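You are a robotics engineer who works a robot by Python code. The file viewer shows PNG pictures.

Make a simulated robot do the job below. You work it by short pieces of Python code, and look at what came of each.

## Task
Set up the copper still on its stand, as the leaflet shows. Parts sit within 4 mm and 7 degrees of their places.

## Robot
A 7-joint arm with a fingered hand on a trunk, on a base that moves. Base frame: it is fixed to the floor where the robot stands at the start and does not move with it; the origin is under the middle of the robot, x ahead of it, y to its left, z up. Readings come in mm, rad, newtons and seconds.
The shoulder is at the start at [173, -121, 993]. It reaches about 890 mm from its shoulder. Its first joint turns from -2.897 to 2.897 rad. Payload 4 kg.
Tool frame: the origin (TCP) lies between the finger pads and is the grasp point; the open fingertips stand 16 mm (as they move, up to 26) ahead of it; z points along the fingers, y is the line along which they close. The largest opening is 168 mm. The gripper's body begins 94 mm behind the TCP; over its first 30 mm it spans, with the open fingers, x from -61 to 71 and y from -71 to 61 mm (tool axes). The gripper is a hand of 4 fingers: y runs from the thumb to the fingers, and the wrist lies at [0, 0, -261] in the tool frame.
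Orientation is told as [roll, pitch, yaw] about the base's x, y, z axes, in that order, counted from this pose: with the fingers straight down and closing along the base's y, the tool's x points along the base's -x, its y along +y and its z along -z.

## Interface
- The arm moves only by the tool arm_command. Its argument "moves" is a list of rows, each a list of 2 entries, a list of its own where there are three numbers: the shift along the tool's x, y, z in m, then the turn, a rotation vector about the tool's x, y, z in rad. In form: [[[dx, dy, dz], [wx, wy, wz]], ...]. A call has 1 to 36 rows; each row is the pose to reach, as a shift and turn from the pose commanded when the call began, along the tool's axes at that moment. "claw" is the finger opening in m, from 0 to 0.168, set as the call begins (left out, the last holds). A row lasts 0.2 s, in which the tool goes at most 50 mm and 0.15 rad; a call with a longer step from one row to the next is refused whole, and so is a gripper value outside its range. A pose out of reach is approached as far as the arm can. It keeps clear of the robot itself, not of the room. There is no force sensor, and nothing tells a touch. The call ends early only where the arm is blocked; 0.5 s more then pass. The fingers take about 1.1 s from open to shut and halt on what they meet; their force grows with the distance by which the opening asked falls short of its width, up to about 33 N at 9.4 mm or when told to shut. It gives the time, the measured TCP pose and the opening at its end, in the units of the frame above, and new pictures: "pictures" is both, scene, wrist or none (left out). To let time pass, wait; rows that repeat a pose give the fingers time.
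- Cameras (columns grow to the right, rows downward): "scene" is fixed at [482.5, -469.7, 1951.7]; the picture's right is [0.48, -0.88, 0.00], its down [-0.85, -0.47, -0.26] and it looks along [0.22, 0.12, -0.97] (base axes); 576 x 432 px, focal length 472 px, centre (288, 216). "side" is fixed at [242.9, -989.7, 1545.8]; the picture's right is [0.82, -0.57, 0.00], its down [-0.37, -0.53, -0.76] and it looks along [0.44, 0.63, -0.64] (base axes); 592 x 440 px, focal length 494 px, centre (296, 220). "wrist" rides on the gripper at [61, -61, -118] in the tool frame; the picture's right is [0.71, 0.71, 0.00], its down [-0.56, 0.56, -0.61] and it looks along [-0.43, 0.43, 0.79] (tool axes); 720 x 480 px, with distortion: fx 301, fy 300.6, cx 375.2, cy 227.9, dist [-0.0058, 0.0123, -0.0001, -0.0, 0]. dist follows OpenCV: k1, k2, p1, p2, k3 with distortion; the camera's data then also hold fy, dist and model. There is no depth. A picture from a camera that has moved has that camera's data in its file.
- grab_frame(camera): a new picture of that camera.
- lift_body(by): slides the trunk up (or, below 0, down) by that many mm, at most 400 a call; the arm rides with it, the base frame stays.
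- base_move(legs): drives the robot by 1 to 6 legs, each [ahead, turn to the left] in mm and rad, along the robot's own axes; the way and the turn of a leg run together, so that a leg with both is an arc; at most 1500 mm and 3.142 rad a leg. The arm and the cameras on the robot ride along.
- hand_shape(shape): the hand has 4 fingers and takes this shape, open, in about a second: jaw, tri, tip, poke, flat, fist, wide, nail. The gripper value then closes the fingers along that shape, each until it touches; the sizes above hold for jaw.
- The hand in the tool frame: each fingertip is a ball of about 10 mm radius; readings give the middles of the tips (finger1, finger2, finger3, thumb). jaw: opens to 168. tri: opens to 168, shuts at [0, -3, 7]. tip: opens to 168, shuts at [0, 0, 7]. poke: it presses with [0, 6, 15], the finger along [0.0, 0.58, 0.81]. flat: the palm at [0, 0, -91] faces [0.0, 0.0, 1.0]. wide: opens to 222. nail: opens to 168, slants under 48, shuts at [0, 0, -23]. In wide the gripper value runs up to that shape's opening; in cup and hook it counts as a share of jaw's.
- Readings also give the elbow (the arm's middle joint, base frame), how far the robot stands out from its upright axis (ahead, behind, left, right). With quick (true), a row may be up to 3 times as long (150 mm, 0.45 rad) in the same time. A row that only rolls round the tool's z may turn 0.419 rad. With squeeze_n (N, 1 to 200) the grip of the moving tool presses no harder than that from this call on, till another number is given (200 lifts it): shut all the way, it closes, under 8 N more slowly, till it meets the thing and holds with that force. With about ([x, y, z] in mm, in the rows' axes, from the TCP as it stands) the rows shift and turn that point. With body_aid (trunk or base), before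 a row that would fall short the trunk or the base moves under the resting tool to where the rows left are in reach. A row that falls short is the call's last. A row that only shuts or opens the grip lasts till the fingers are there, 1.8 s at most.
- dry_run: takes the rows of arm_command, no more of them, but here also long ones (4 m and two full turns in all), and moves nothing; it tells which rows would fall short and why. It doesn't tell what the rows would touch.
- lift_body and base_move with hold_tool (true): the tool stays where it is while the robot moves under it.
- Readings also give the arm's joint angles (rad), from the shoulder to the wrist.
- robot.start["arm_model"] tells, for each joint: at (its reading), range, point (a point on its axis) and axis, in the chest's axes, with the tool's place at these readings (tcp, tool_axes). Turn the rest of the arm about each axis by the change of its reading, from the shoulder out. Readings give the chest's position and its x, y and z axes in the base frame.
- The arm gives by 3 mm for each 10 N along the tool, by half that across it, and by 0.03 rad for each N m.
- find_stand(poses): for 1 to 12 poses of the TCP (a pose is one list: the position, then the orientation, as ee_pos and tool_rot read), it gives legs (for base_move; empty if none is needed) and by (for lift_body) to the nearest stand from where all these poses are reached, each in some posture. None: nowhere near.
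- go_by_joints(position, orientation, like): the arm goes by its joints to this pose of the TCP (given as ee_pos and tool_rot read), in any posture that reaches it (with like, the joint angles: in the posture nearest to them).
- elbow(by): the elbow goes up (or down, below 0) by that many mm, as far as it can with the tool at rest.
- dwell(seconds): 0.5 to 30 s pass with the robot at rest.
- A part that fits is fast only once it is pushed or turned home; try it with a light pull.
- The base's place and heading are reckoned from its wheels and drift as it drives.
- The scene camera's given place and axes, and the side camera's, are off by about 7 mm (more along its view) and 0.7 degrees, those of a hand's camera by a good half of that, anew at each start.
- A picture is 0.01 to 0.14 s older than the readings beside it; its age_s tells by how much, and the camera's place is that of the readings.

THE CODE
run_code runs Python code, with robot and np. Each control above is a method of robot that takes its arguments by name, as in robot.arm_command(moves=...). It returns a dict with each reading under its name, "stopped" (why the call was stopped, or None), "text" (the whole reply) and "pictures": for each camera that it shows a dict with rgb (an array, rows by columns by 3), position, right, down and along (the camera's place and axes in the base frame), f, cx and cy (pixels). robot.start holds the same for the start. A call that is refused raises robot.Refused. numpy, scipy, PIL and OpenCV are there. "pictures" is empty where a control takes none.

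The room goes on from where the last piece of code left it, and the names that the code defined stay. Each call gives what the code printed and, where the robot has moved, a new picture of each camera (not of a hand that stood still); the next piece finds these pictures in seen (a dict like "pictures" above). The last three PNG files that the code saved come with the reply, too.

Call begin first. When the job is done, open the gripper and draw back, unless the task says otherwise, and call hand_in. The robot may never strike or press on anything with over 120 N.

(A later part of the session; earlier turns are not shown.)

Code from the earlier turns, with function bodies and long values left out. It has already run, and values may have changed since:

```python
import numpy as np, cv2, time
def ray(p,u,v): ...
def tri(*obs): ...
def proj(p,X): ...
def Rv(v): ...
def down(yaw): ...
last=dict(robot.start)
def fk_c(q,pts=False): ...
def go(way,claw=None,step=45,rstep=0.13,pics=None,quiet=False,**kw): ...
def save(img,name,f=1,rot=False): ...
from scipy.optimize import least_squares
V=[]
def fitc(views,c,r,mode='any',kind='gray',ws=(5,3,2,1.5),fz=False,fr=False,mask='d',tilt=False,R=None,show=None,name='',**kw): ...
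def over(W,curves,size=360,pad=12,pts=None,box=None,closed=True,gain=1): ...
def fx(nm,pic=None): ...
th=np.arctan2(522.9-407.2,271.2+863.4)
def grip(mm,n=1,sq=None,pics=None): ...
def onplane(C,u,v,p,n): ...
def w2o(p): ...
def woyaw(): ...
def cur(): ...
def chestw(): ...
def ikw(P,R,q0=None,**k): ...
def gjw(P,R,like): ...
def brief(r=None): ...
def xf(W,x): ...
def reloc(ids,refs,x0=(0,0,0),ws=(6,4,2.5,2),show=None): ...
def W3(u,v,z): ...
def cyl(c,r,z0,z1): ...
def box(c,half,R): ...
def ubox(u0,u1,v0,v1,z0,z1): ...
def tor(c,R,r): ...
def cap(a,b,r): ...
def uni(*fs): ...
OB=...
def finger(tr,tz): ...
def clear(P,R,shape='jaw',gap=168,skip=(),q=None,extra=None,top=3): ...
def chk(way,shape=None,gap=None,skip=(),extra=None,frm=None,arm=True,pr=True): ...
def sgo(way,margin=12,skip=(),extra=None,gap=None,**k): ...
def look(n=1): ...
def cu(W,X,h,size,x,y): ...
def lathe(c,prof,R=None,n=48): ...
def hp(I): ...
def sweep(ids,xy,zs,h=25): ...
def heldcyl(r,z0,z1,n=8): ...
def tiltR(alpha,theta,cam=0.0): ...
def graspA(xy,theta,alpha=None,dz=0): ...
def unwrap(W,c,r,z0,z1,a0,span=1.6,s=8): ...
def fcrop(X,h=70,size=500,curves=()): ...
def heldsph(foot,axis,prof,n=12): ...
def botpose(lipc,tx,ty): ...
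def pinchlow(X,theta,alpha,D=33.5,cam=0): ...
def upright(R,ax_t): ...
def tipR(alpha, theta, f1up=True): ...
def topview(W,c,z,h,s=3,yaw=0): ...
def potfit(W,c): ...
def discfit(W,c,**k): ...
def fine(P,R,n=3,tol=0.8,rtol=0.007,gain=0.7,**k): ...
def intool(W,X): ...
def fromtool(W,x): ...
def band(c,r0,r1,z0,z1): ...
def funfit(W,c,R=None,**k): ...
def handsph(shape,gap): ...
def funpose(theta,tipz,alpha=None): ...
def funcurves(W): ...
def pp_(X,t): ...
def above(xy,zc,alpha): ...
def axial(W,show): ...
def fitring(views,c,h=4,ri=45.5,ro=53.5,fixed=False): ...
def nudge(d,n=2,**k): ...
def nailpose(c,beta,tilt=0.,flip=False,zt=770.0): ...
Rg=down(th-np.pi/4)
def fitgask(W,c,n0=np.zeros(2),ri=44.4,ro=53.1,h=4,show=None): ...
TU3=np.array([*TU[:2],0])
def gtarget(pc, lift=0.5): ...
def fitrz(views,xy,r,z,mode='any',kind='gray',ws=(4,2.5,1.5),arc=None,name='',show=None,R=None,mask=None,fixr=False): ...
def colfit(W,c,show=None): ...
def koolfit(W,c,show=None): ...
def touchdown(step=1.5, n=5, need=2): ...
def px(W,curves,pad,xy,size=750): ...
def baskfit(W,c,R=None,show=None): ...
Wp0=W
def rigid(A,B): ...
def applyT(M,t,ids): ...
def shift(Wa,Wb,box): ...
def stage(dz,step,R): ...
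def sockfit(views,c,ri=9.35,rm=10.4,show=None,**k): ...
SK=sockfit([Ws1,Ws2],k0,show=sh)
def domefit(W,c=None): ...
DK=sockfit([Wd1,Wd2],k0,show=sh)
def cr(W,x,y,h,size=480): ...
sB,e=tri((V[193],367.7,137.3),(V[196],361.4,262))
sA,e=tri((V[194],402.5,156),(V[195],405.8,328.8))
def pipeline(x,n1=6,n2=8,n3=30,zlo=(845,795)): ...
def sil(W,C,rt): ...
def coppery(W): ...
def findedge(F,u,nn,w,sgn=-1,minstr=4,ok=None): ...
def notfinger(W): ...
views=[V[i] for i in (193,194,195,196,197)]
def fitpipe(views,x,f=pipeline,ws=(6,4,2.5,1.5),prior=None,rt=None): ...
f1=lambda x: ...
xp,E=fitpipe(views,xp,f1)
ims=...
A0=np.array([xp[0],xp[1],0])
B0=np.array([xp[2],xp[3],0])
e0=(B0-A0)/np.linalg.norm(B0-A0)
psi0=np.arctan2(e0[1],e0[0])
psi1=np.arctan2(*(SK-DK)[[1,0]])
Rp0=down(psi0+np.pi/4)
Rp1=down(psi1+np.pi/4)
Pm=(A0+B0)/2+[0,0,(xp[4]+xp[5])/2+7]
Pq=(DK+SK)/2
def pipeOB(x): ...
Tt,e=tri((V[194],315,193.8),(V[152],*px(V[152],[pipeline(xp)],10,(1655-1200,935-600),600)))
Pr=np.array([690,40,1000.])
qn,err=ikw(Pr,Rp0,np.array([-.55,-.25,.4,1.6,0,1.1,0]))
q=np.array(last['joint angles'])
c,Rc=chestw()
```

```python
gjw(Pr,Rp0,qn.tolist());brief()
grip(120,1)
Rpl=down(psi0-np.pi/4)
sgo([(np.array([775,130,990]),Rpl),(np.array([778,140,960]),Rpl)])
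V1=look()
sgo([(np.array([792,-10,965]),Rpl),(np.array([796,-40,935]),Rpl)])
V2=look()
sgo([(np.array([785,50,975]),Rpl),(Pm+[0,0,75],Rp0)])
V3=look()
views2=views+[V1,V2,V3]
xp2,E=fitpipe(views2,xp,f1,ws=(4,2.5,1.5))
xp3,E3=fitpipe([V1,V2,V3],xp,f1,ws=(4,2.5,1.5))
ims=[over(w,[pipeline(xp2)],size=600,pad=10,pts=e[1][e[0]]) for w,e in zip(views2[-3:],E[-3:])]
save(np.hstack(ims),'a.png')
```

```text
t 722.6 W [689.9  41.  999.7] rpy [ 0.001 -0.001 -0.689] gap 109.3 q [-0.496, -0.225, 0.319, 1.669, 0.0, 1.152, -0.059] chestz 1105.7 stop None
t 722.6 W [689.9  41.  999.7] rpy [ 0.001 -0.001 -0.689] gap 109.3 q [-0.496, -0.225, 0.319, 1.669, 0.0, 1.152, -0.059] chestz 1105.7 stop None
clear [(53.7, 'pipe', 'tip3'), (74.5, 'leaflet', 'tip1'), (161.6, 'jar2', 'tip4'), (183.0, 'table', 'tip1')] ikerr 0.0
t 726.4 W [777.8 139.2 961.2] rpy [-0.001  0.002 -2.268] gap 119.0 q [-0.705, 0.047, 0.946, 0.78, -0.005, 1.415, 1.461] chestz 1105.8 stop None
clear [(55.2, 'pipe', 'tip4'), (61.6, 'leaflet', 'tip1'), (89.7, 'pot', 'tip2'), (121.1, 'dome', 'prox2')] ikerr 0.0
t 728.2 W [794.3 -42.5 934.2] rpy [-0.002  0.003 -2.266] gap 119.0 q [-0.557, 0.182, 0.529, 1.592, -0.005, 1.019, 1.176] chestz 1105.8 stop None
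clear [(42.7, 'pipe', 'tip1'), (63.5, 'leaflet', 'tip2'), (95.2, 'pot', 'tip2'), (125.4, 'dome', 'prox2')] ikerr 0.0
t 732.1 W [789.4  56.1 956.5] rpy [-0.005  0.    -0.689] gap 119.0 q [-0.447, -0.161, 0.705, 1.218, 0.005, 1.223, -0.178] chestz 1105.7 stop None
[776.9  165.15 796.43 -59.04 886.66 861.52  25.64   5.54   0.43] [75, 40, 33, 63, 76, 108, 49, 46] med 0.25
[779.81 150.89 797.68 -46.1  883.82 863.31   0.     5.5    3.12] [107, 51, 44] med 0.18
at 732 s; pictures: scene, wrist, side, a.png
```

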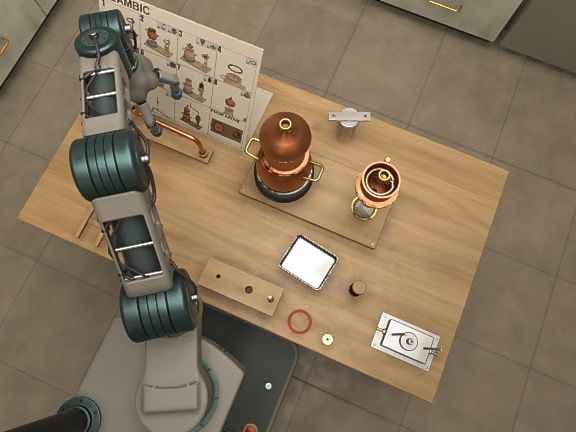

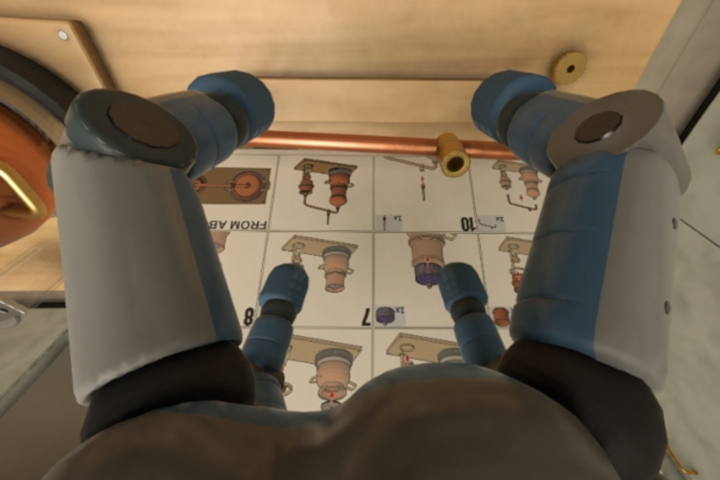

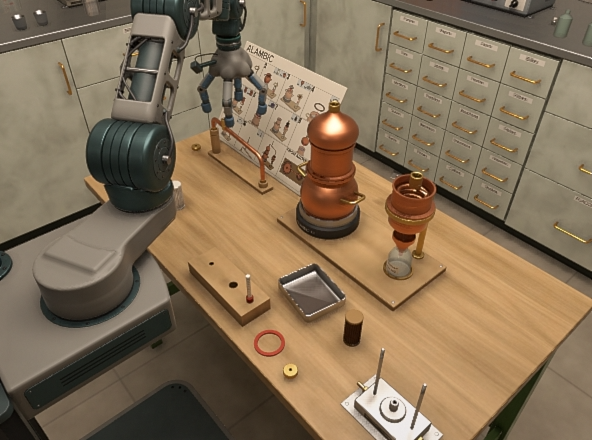

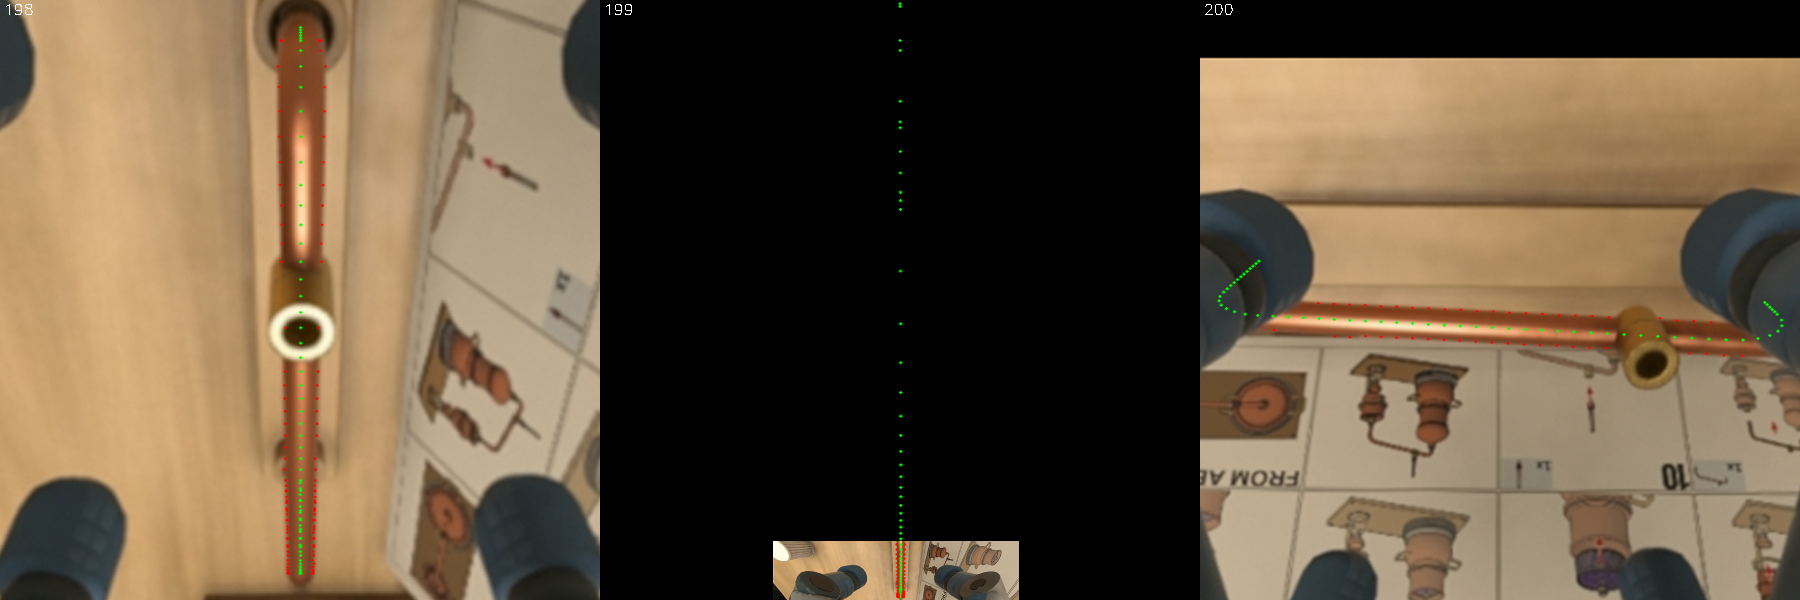

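```python
sh=[]
T1,tr1=fitc([194,198,200],np.array([781.5,105.5,904.4]),5.2,'up','gray',ws=(3,2,1.5),mask=None,name='T in',show=sh)
T2,tr2=fitc([194,198,200],T1,7,'ridge','gray',ws=(2,1.5),mask=None,name='T mid')
xp=xp2
A0=np.array([xp[0],xp[1],0]);B0=np.array([xp[2],xp[3],0]);Lp=np.linalg.norm(B0-A0);e0=(B0-A0)/Lp
psi0=np.arctan2(e0[1],e0[0]);Rp0=down(psi0+np.pi/4)
Pm=(A0+B0)/2+[0,0,(xp[4]+xp[5])/2+7-0.6]+np.cross(e0,[0,0,1])*xp[8]/100*74
print(Pm,Lp,'T s',(T1-A0)@e0)
OB['pipe']=uni(pipeOB(xp),cyl(T1,9,872,T1[2]),cyl(sA,12.5,760,850),cyl(sB,12.5,760,786))
grip(46,1,sq=16)
sgo([(Pm+[0,0,30],Rp0,12),(Pm+[0,0,30],Rp0,12)],margin=5)
fine(Pm+[0,0,30],Rp0,n=2)
sgo([(Pm,Rp0,6),(Pm,Rp0,6)],margin=4)
fine(Pm,Rp0,n=3,tol=.7)
Wg0=look()
save(over(Wg0,[pipeline(xp,zlo=(831.5,768))],size=1200,box=(375,190,240)),'a.png')
```

```text
T in c [781.77 105.3  904.32] r 5.07  n [90, 90, 90] med px 0.25
T mid c [781.74 104.77 903.46] r 7.06  n [90, 90, 79] med px 0.32
[786.348  53.028 880.49 ] 225.03504222093716 T s 60.04388499175951
clear [(18.4, 'pipe', 'tip1'), (75.6, 'leaflet', 'dist2'), (133.5, 'table', 'tip1'), (183.5, 'jar2', 'tip4')] ikerr 0.0
t 735.7 W [785.7  52.4 910.5] rpy [ 0.    -0.003 -0.693] gap 45.7 q [-0.435, -0.176, 0.74, 1.325, 0.007, 1.075, -0.173] chestz 1105.7 stop None
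fine err [0.3 0.6 0.5] [ 6.  0. -5.] gap 45.7 n 1
clear [(7.8, 'pipe', 'tip4'), (62.4, 'leaflet', 'prox2'), (103.5, 'table', 'tip1'), (171.5, 'jar2', 'dist4')] ikerr 0.0
t 738.3 W [786.8  53.  880.6] rpy [ 0.001 -0.003 -0.7  ] gap 45.7 q [-0.435, -0.176, 0.796, 1.339, 0.007, 1.007, -0.164] chestz 1105.7 stop None
fine err [ 0.4 -0.1  0.1] [-2. -3. -2.] gap 45.7 n 0
at 739 s; pictures: scene, wrist, side, a.png
```

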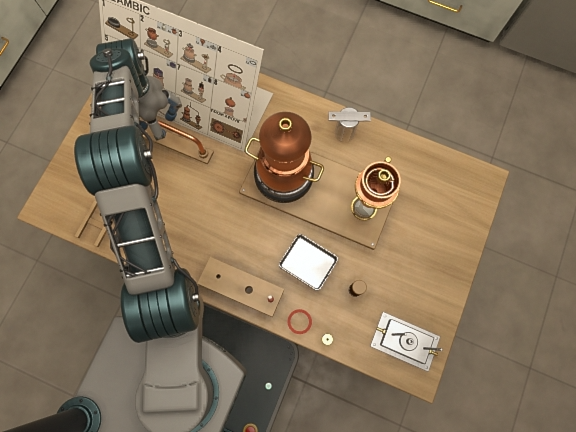

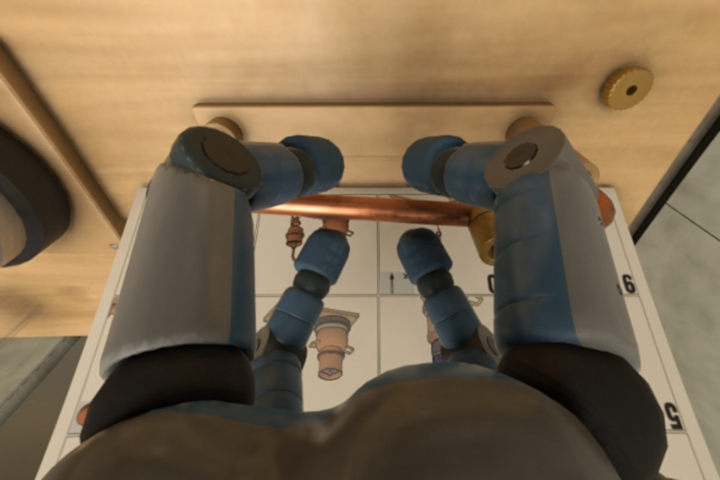

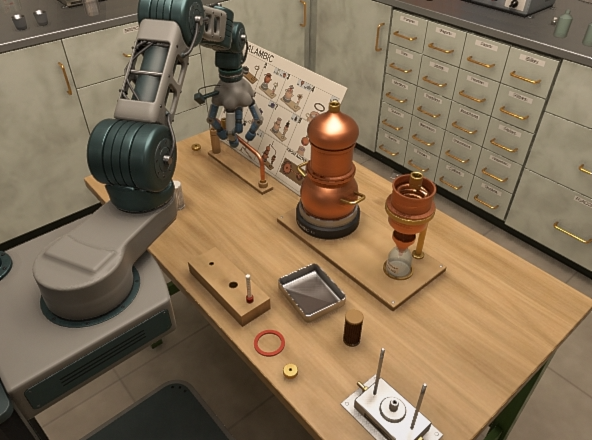

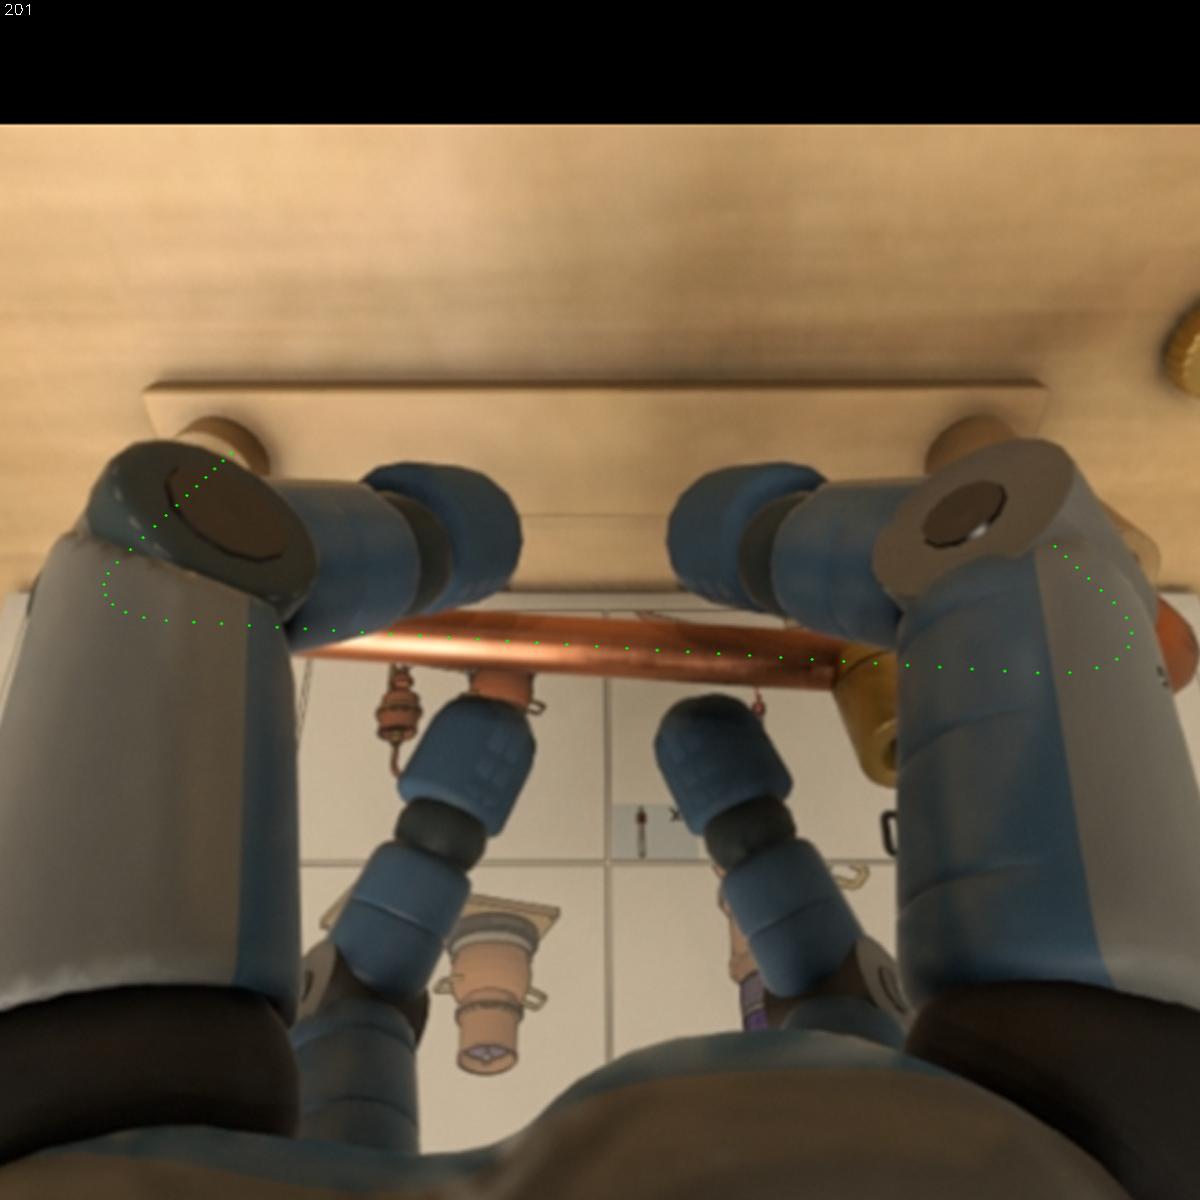

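```python
grip(0,3,sq=16)
print(last['fingertips'],last['finger_gap'])
Wg1=look()
PT0=np.array([intool(Wg0,c) for c in pipeline(xp,zlo=(831.5,768))])
save(over(Wg1,[pipeline(xp,zlo=(831.5,768))],size=1200,box=(375,190,240)),'a.png')
```

```text
[[17.4, 0.0, 4.7], [0.0, 18.1, 6.2], [-17.1, -0.4, 5.5], [0.7, -16.3, 5.2]] 20.7
at 741 s; pictures: scene, wrist, side, a.png
```

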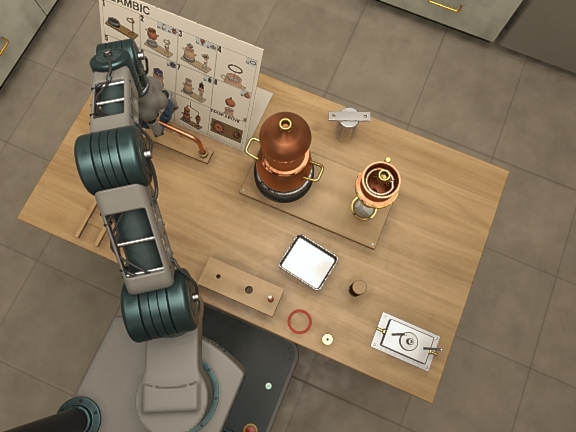

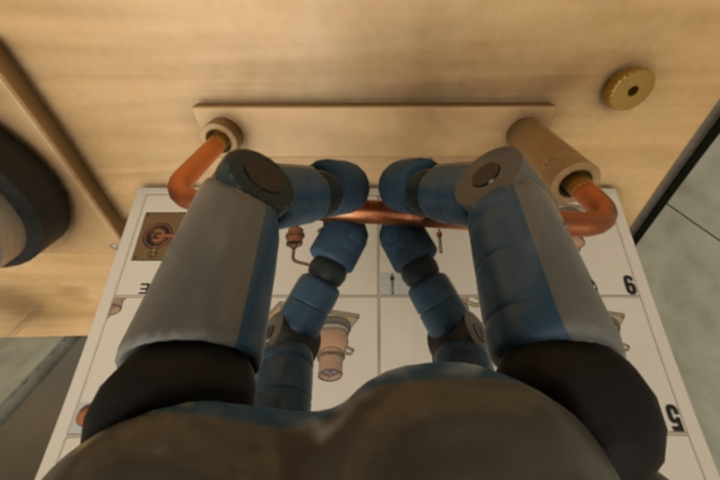

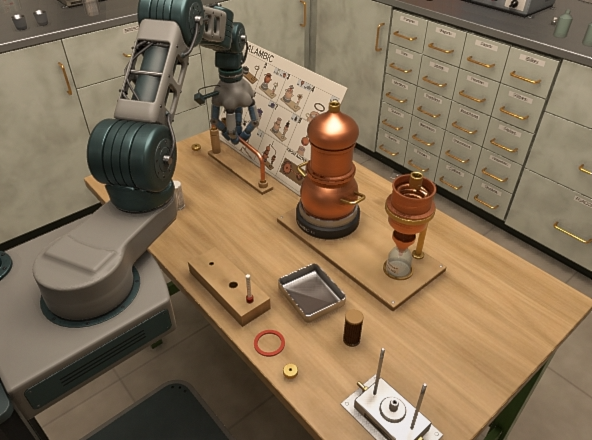

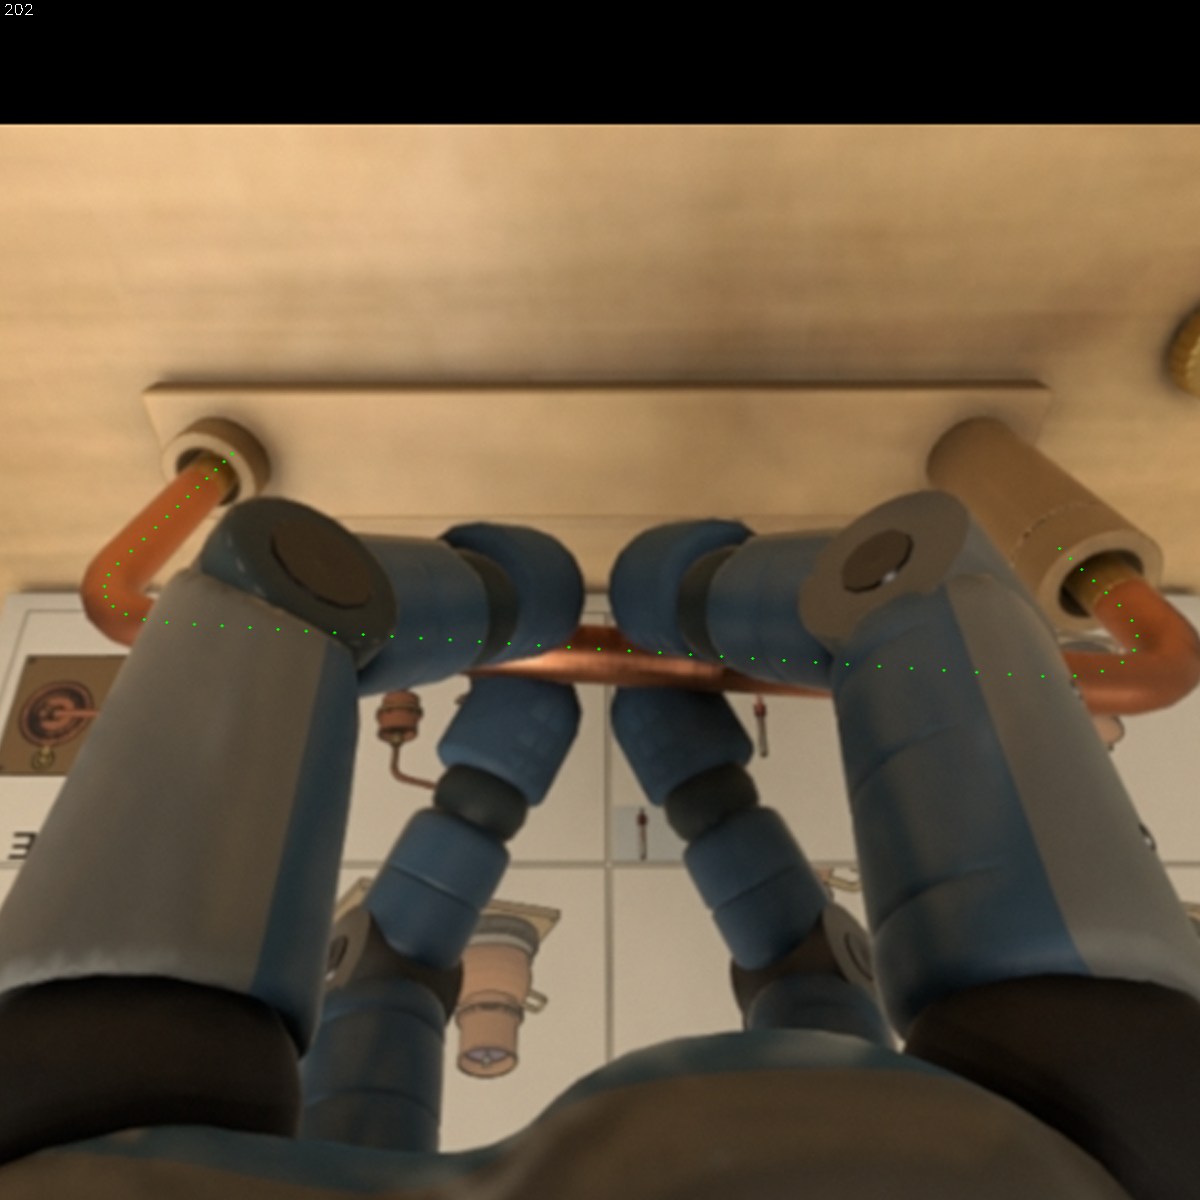

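```python
p,R=cur()
go([(p+[0,0,26],R,3),(p+[0,0,55],R,8),(p+[0,0,55],R,8)])
Wg2=look()
print(last['fingertips'],last['finger_gap'])
save(np.vstack([np.hstack([cr(w,205,165,55,600),cr(w,575,190,55,600)]) for w in (Wg1,Wg2)]),'a.png')
C=fx('side');u=proj(C,cur()[0]-[0,0,40])[0]
save(over(C,[],size=900,box=(*u,60)),'b.png')
```

```text
t 743.6 W [787.4  53.7 935.8] rpy [ 0.001 -0.003 -0.7  ] gap 20.5 q [-0.438, -0.171, 0.709, 1.286, 0.009, 1.145, -0.168] chestz 1105.7 stop None
[[17.4, 0.0, 4.7], [0.0, 18.1, 6.2], [-17.1, -0.4, 5.5], [0.7, -16.3, 5.2]] 20.5
at 744 s; pictures: scene, wrist, side, a.png, b.png
```

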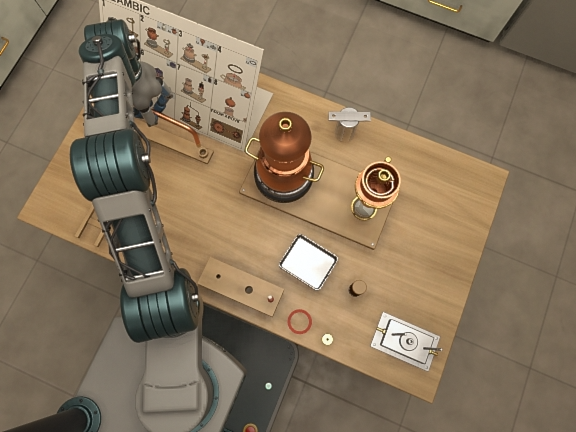

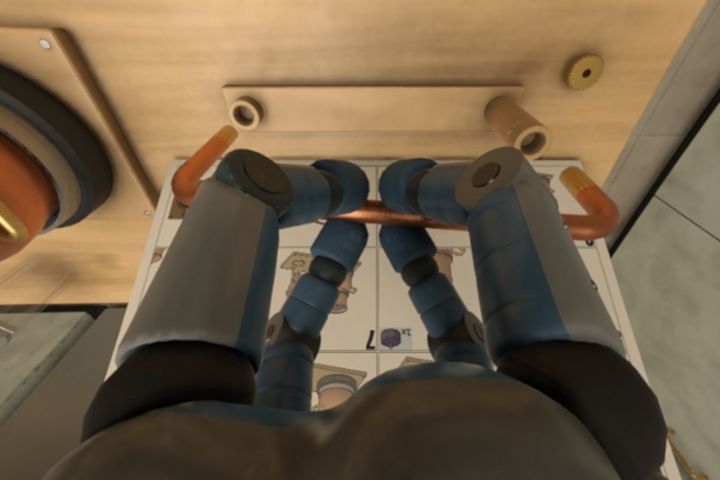

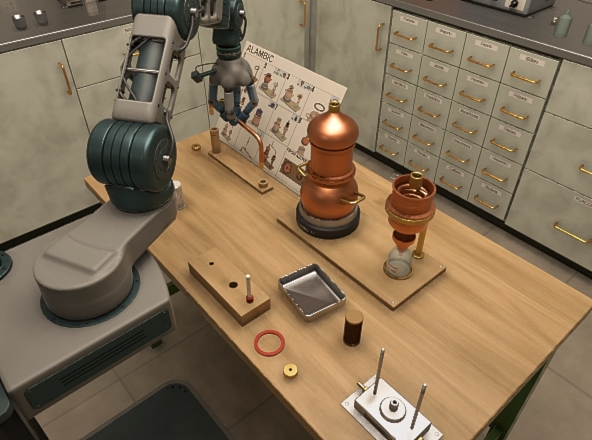

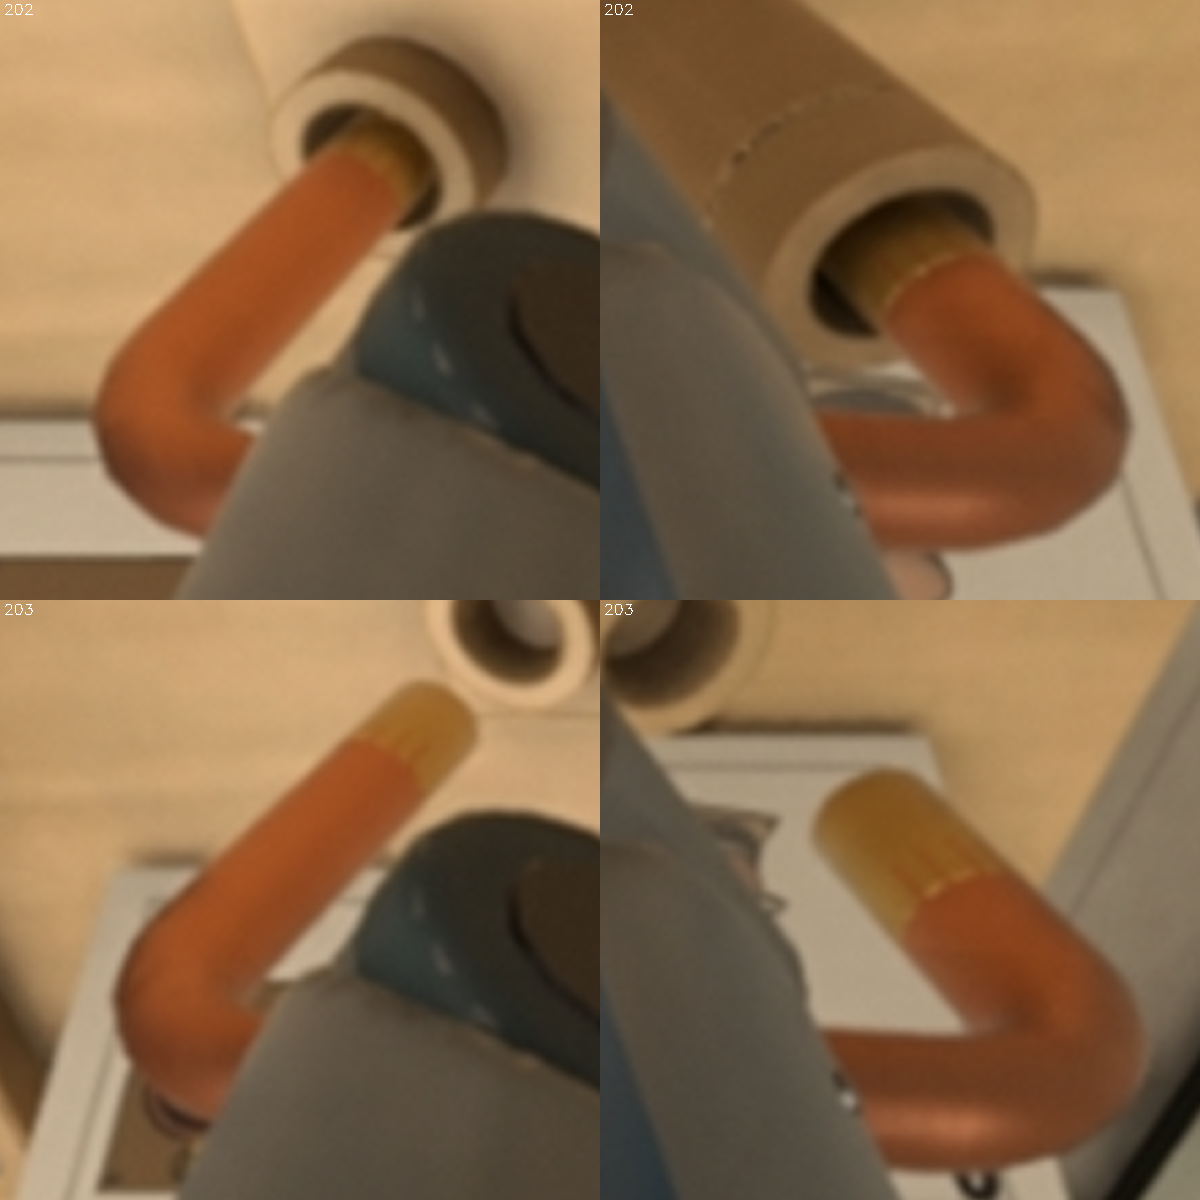

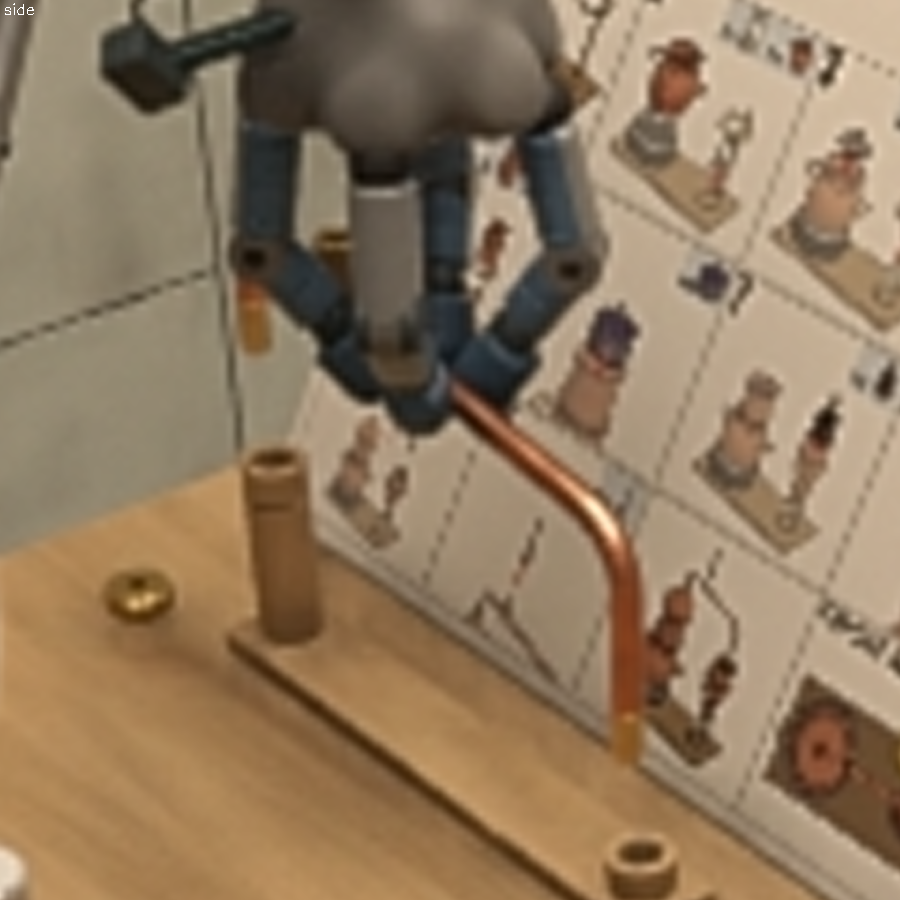

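```python
def pipeloc(sh_,zlo=(-28,-88),n1=6,n2=9,n3=30):
    L,dz,rb,rt=sh_   # local: leg A at x=0, corner A at z=0, x toward B, y lateral
    C=pipeline([0,0,L,0,0,-dz,rb,rt,0],n1=n1,n2=n2,n3=n3,zlo=zlo);return C
def posed(C,x,M0,t0):  # x: 3 shift, 3 rot(0.01 rad) about mid point
    m=np.array([112.5,0,-13]);return ((C-m)@Rv(x[3:6]/100).T+m+x[:3])@M0.T+t0
M0=np.stack([e0,np.cross([0,0,1],e0),[0,0,1]],1);t0=A0+[0,0,xp[4]]
Mt=Wg0['tR'].T@M0;tt0=Wg0['tR'].T@(t0-Wg0['tp'])   # pipe frame in tool frame, nominal
def inhand(W,sh_,x,zlo=(-28,-88)): return posed(pipeloc(sh_,zlo),x,W['tR']@Mt,W['tp']+W['tR']@tt0)
stat=[V[i] for i in (193,194,195,196,197,198,200,201)];hand=[Wg1,Wg2]
def cur_all(z):
    sh_=z[:4];Cs=posed(pipeloc(sh_),z[4:10],M0,t0)
    return [Cs]*len(stat)+[inhand(w,sh_,z[10+6*i:16+6*i]) for i,w in enumerate(hand)]
z=np.concatenate([[225,25.1,24,5.55],np.zeros(6),[0,0,0,0,1.,0],[0,0,0,0,2.5,0]])
allv=stat+hand;F=[coppery(w) for w in allv];OKm=[notfinger(w) for w in allv]
for w_ in (6,4,2.5,1.5):
    E=[]
    for W,Fi,ok,C in zip(allv,F,OKm,cur_all(z)):
        u,nn=sil(W,C,z[3]);g,e=findedge(Fi,u,nn,w_,ok=ok,minstr=6);E.append((g,e,nn))
    z0=z.copy()
    s=least_squares(lambda z:np.concatenate([((sil(W,C,z[3])[0]-e)*nn).sum(1)[g] for W,C,(g,e,nn) in zip(allv,cur_all(z),E)]+[(z-z0)*.01]),z,loss='cauchy',f_scale=max(.3,w_/5));z=s.x
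print(z[:4].round(2),z[4:].reshape(-1,6).round(2),[int(e[0].sum()) for e in E],np.median(np.abs(s.fun)))
Cs=cur_all(z)
save(np.vstack([np.hstack([over(w,[C],size=600,box=b,pts=e[1][e[0]]) for b in ((205,165,55),(575,190,55))]) for w,C,e in zip(hand,Cs[-2:],E[-2:])]),'a.png')
```

```text
[224.17  31.16  24.38   5.55] [[-0.58 -0.34  3.18  1.57 -2.56 -0.29]
 [-4.49 -0.13  6.16  0.73 -3.28 -1.2 ]
 [-2.4   0.01  5.43 -0.55  0.67 -0.31]] [79, 49, 37, 69, 77, 113, 48, 27, 63, 57] 0.2551720811588973
at 744 s; pictures: a.png
```

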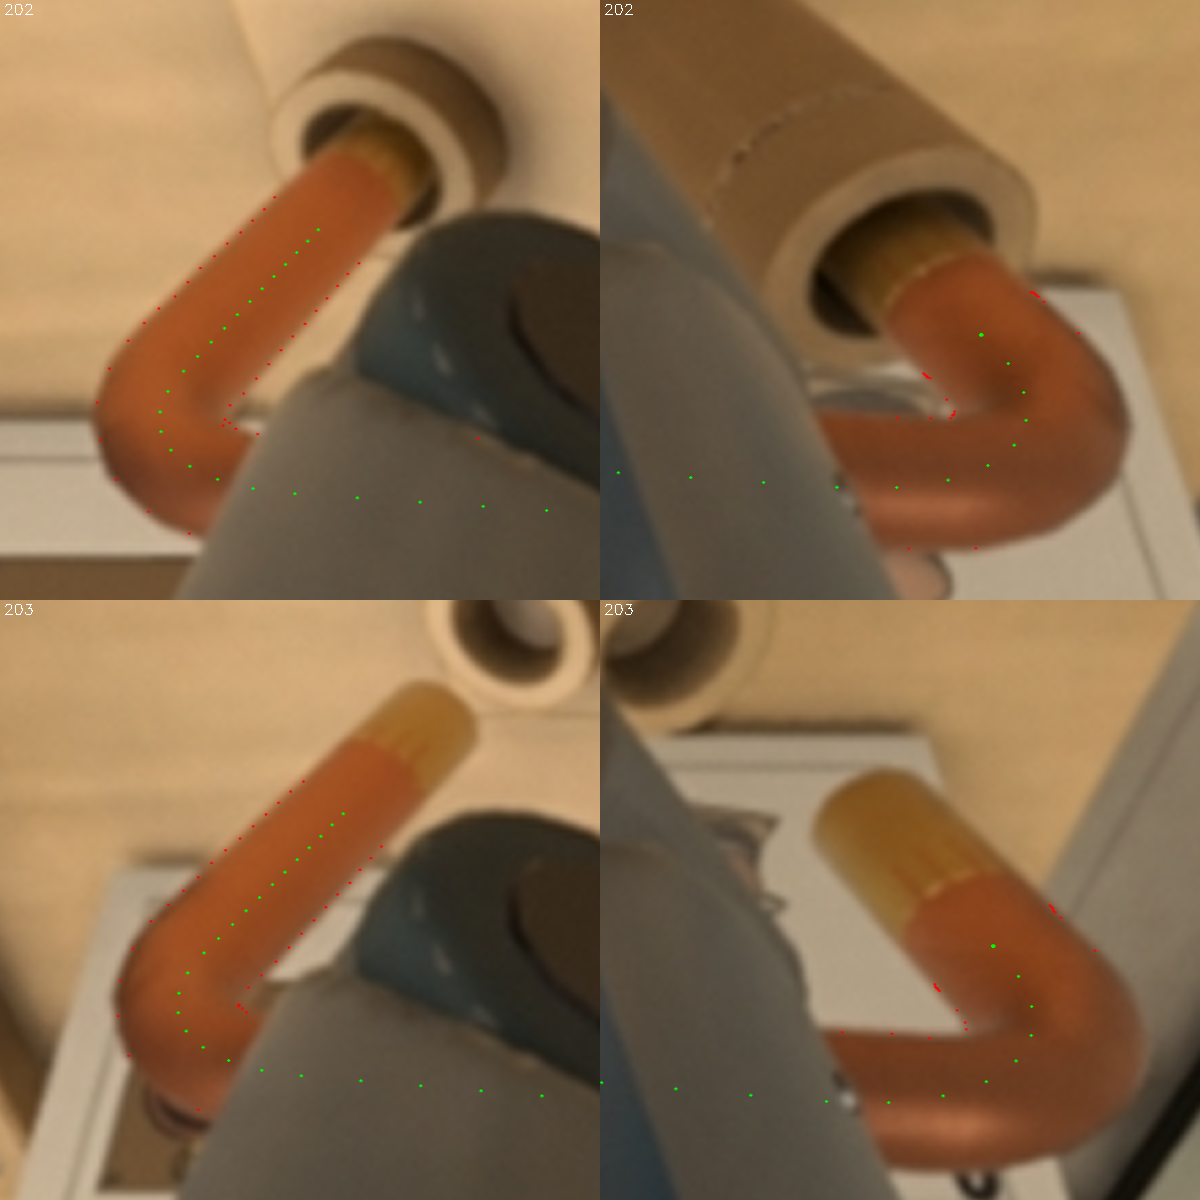

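```python
def sidepts(W,Mw,tw,x,zs,r=5.8,hw=.9):
    # near arc of ferrule circles; returns px and image direction of the leg (downward)
    out=[];nn=[]
    for xl,zl in zs:
        c=posed(np.array([[xl,0,zl]]),x,Mw,tw)[0];ax=posed(np.array([[xl,0,zl-1.]]),x,Mw,tw)[0]-c
        d=W['position']-c;d-=ax*(d@ax);d/=np.linalg.norm(d);e2=np.cross(ax,d);a=np.linspace(-hw,hw,9)
        P=c+r*(np.cos(a)[:,None]*d+np.sin(a)[:,None]*e2);u=proj(W,P);t=np.gradient(u,axis=0);n=np.stack([t[:,1],-t[:,0]],1);n/=np.linalg.norm(n,axis=1)[:,None]
        n*=np.sign((n*(proj(W,P+ax)-u)).sum(1))[:,None];out.append(u);nn.append(n)
    return np.vstack(out),np.vstack(nn)
def frames(z):
    return [(M0,t0,z[6:12])]*len(stat)+[(w['tR']@Mt,w['tp']+w['tR']@tt0,z[12+6*i:18+6*i]) for i,w in enumerate(hand)]
def feats(W,fr,z):
    u,nn=sil(W,posed(pipeloc(z[:4],(-32,-93)),fr[2],fr[0],fr[1]),z[3]);u2,n2=sidepts(W,fr[0],fr[1],fr[2],[(0,z[4]),(z[0],z[5])])
    return np.vstack([u,u2]),np.vstack([nn,n2])
z=np.concatenate([[224.8,25.5,24,5.55,-35,-98.5],np.zeros(6),[0,0,0,0,1.,0],[0,0,0,0,3.5,0]])
zp=z.copy();wp=np.array([0,0,0,0,0,0, 0,0,0,3,10,0, 1,3,2,0,0,2, 1,3,2,0,0,2],float)+.01
for w_ in (6,4,2.5,1.5):
    E=[]
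    for W,Fi,ok,fr in zip(allv,F,OKm,frames(z)):
        u,nn=feats(W,fr,z);g,e=findedge(Fi,u,nn,w_,ok=ok,minstr=6);E.append((g,e,nn))
    s=least_squares(lambda z:np.concatenate([np.arctan(((feats(W,fr,z)[0]-e)*nn).sum(1)[g]/(w_/3))*(w_/3) for W,fr,(g,e,nn) in zip(allv,frames(z),E)]+[(z-zp)*wp]),z);z=s.x
print(z[:6].round(2),z[6:].reshape(-1,6).round(2),[(int(e[0].sum()),int(e[0][-18:].sum())) for e in E],np.median(np.abs(s.fun)))
FR=frames(z)
save(np.vstack([np.hstack([over(w,[posed(pipeloc(z[:4],(z[4]-18,z[5]-18)),fr[2],fr[0],fr[1])],size=600,box=b,pts=feats(w,fr,z)[0]) for b in ((205,165,55),(575,190,55))]) for w,fr in zip(hand,FR[-2:])]),'a.png')
```

```text
[ 224.76   25.26   17.73    5.52  -39.65 -102.55] [[ 0.22 -0.26  0.06  0.05 -0.03 -0.1 ]
 [-1.12  0.1   0.11 -0.66  0.19  0.53]
 [-0.46  0.06 -0.44 -2.82  5.65  0.39]] [(69, 2), (57, 7), (41, 9), (65, 9), (72, 9), (118, 8), (46, 0), (29, 0), (60, 17), (63, 9)] 0.24667550437518365
at 744 s; pictures: a.png
```

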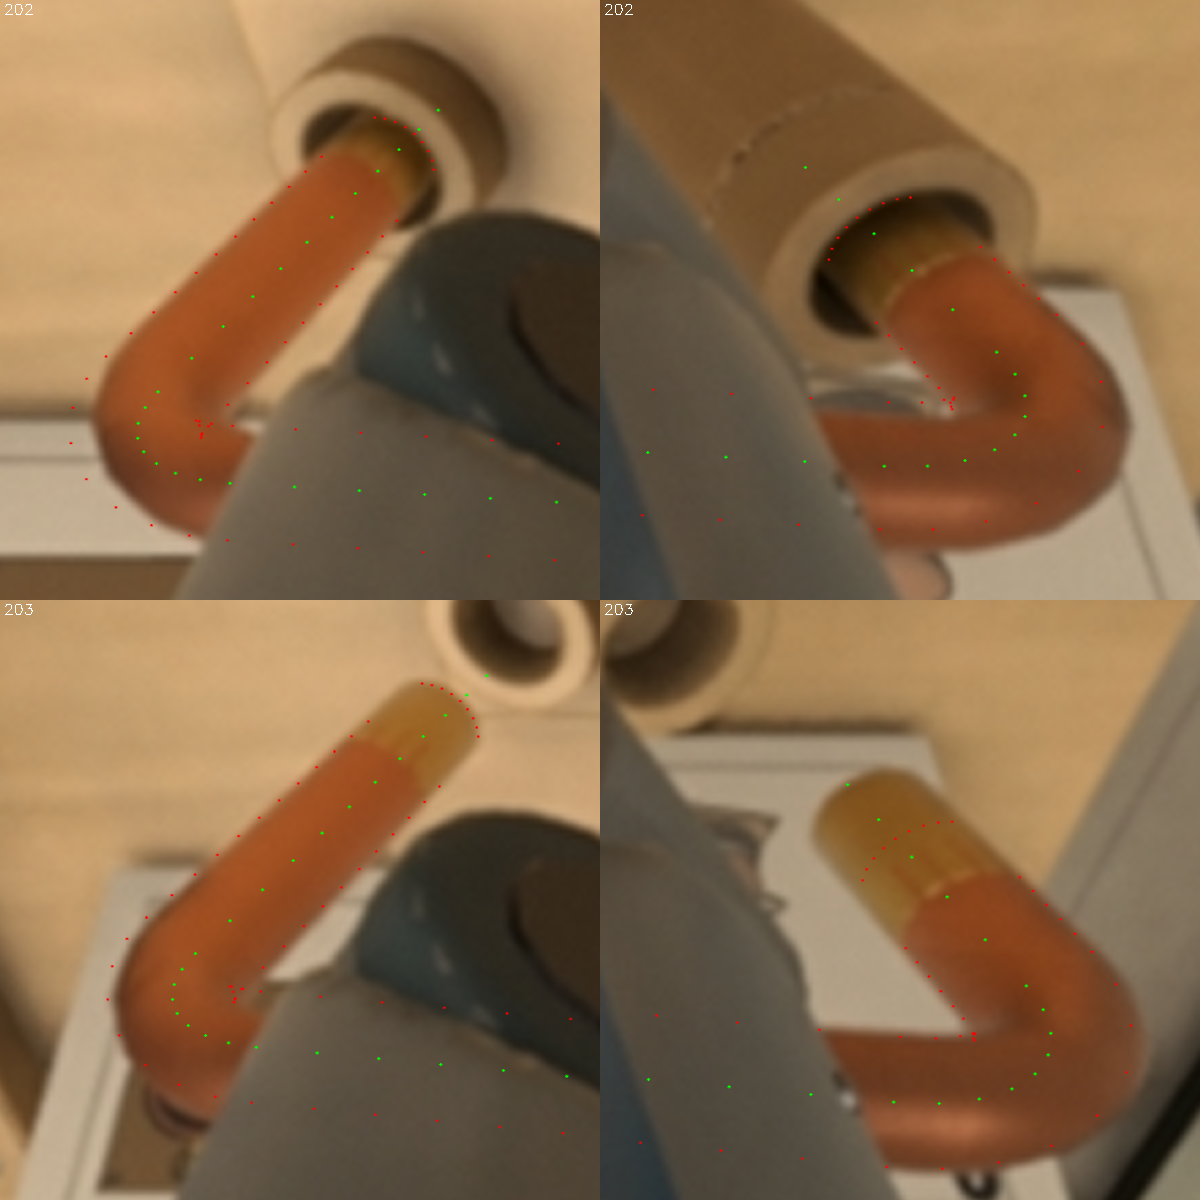

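```python
def zon(W,uv,xy,r=5.7):
    o,d=ray(W,*uv);h=o[:2]-xy;a=d[:2]@d[:2];t=-(h@d[:2])/a-r/np.sqrt(a);return (o+d*t)[2]
zfA=zon(V[195],(407,334.3),A0[:2]);zfB=zon(V[196],(361.6,265.2),B0[:2]);print(zfA,zfB,zfA-xp[4],zfB-xp[4])
def straight(sh_,zf):
    L,dz,rb,rt=sh_
    return [np.array([[0,0,zz] for zz in np.linspace(zf[0]+.5,-24,4)]),np.array([[s,0,-dz*s/L] for s in np.linspace(26,L-24,50)]),np.array([[L,0,zz] for zz in np.linspace(-dz-24,zf[1]+1,14)])]
def feats(W,fr,z):
    o=[sil(W,posed(C,fr[2],fr[0],fr[1]),z[3]) for C in straight(z[:4],z[4:6])]+[sidepts(W,fr[0],fr[1],fr[2],[(0,z[4]),(z[0],z[5])],r=5.7)]
    return np.vstack([a for a,b in o]),np.vstack([b for a,b in o])
z=np.concatenate([[224.8,25.3,24,5.55,zfA-xp[4],zfB-xp[4]],np.zeros(6),[0,0,1.5,0,1.,0],[0,0,1.5,0,3.8,0]])
zp=z.copy();wp=np.array([0,0,0,0,0,0, 0,0,0,1,10,0, .5,2,.5,0,0,1, .5,2,.5,0,0,1],float)+.01
for w_ in (4,2.5,1.5):
    E=[]
    for W,Fi,ok,fr in zip(allv,F,OKm,frames(z)):
        u,nn=feats(W,fr,z);g,e=findedge(Fi,u,nn,w_,ok=ok,minstr=6);E.append((g,e,nn))
    s=least_squares(lambda z:np.concatenate([np.arctan(((feats(W,fr,z)[0]-e)*nn).sum(1)[g]/(w_/3))*(w_/3) for W,fr,(g,e,nn) in zip(allv,frames(z),E)]+[(z-zp)*wp]),z);z=s.x
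print(z[:6].round(2),z[6:].reshape(-1,6).round(2),[(int(e[0].sum()),int(e[0][-18:].sum())) for e in E],np.median(np.abs(s.fun)))
FR=frames(z)
save(np.vstack([np.hstack([over(w,[posed(pipeloc(z[:4],(z[4]-18,z[5]-18)),fr[2],fr[0],fr[1])],size=500,box=b,pts=feats(w,fr,z)[0]) for b in ((205,165,55),(375,210,55),(575,190,55))]) for w,fr in zip(hand,FR[-2:])]),'a.png')
```

```text
856.7204691917117 794.9989856483667 -29.93837252476453 -91.65985606810955
[224.73  25.37  24.     5.55 -29.65 -92.21] [[ 0.35 -0.34  0.19  0.5  -0.    0.11]
 [-1.    0.39  2.02 -1.54  0.22  0.81]
 [-0.69  0.37  1.9  -1.87  3.01  0.69]] [(94, 11), (60, 7), (45, 9), (74, 15), (103, 9), (124, 7), (79, 0), (48, 1), (65, 18), (63, 18)] 0.22956288217497373
at 744 s; pictures: a.png
```

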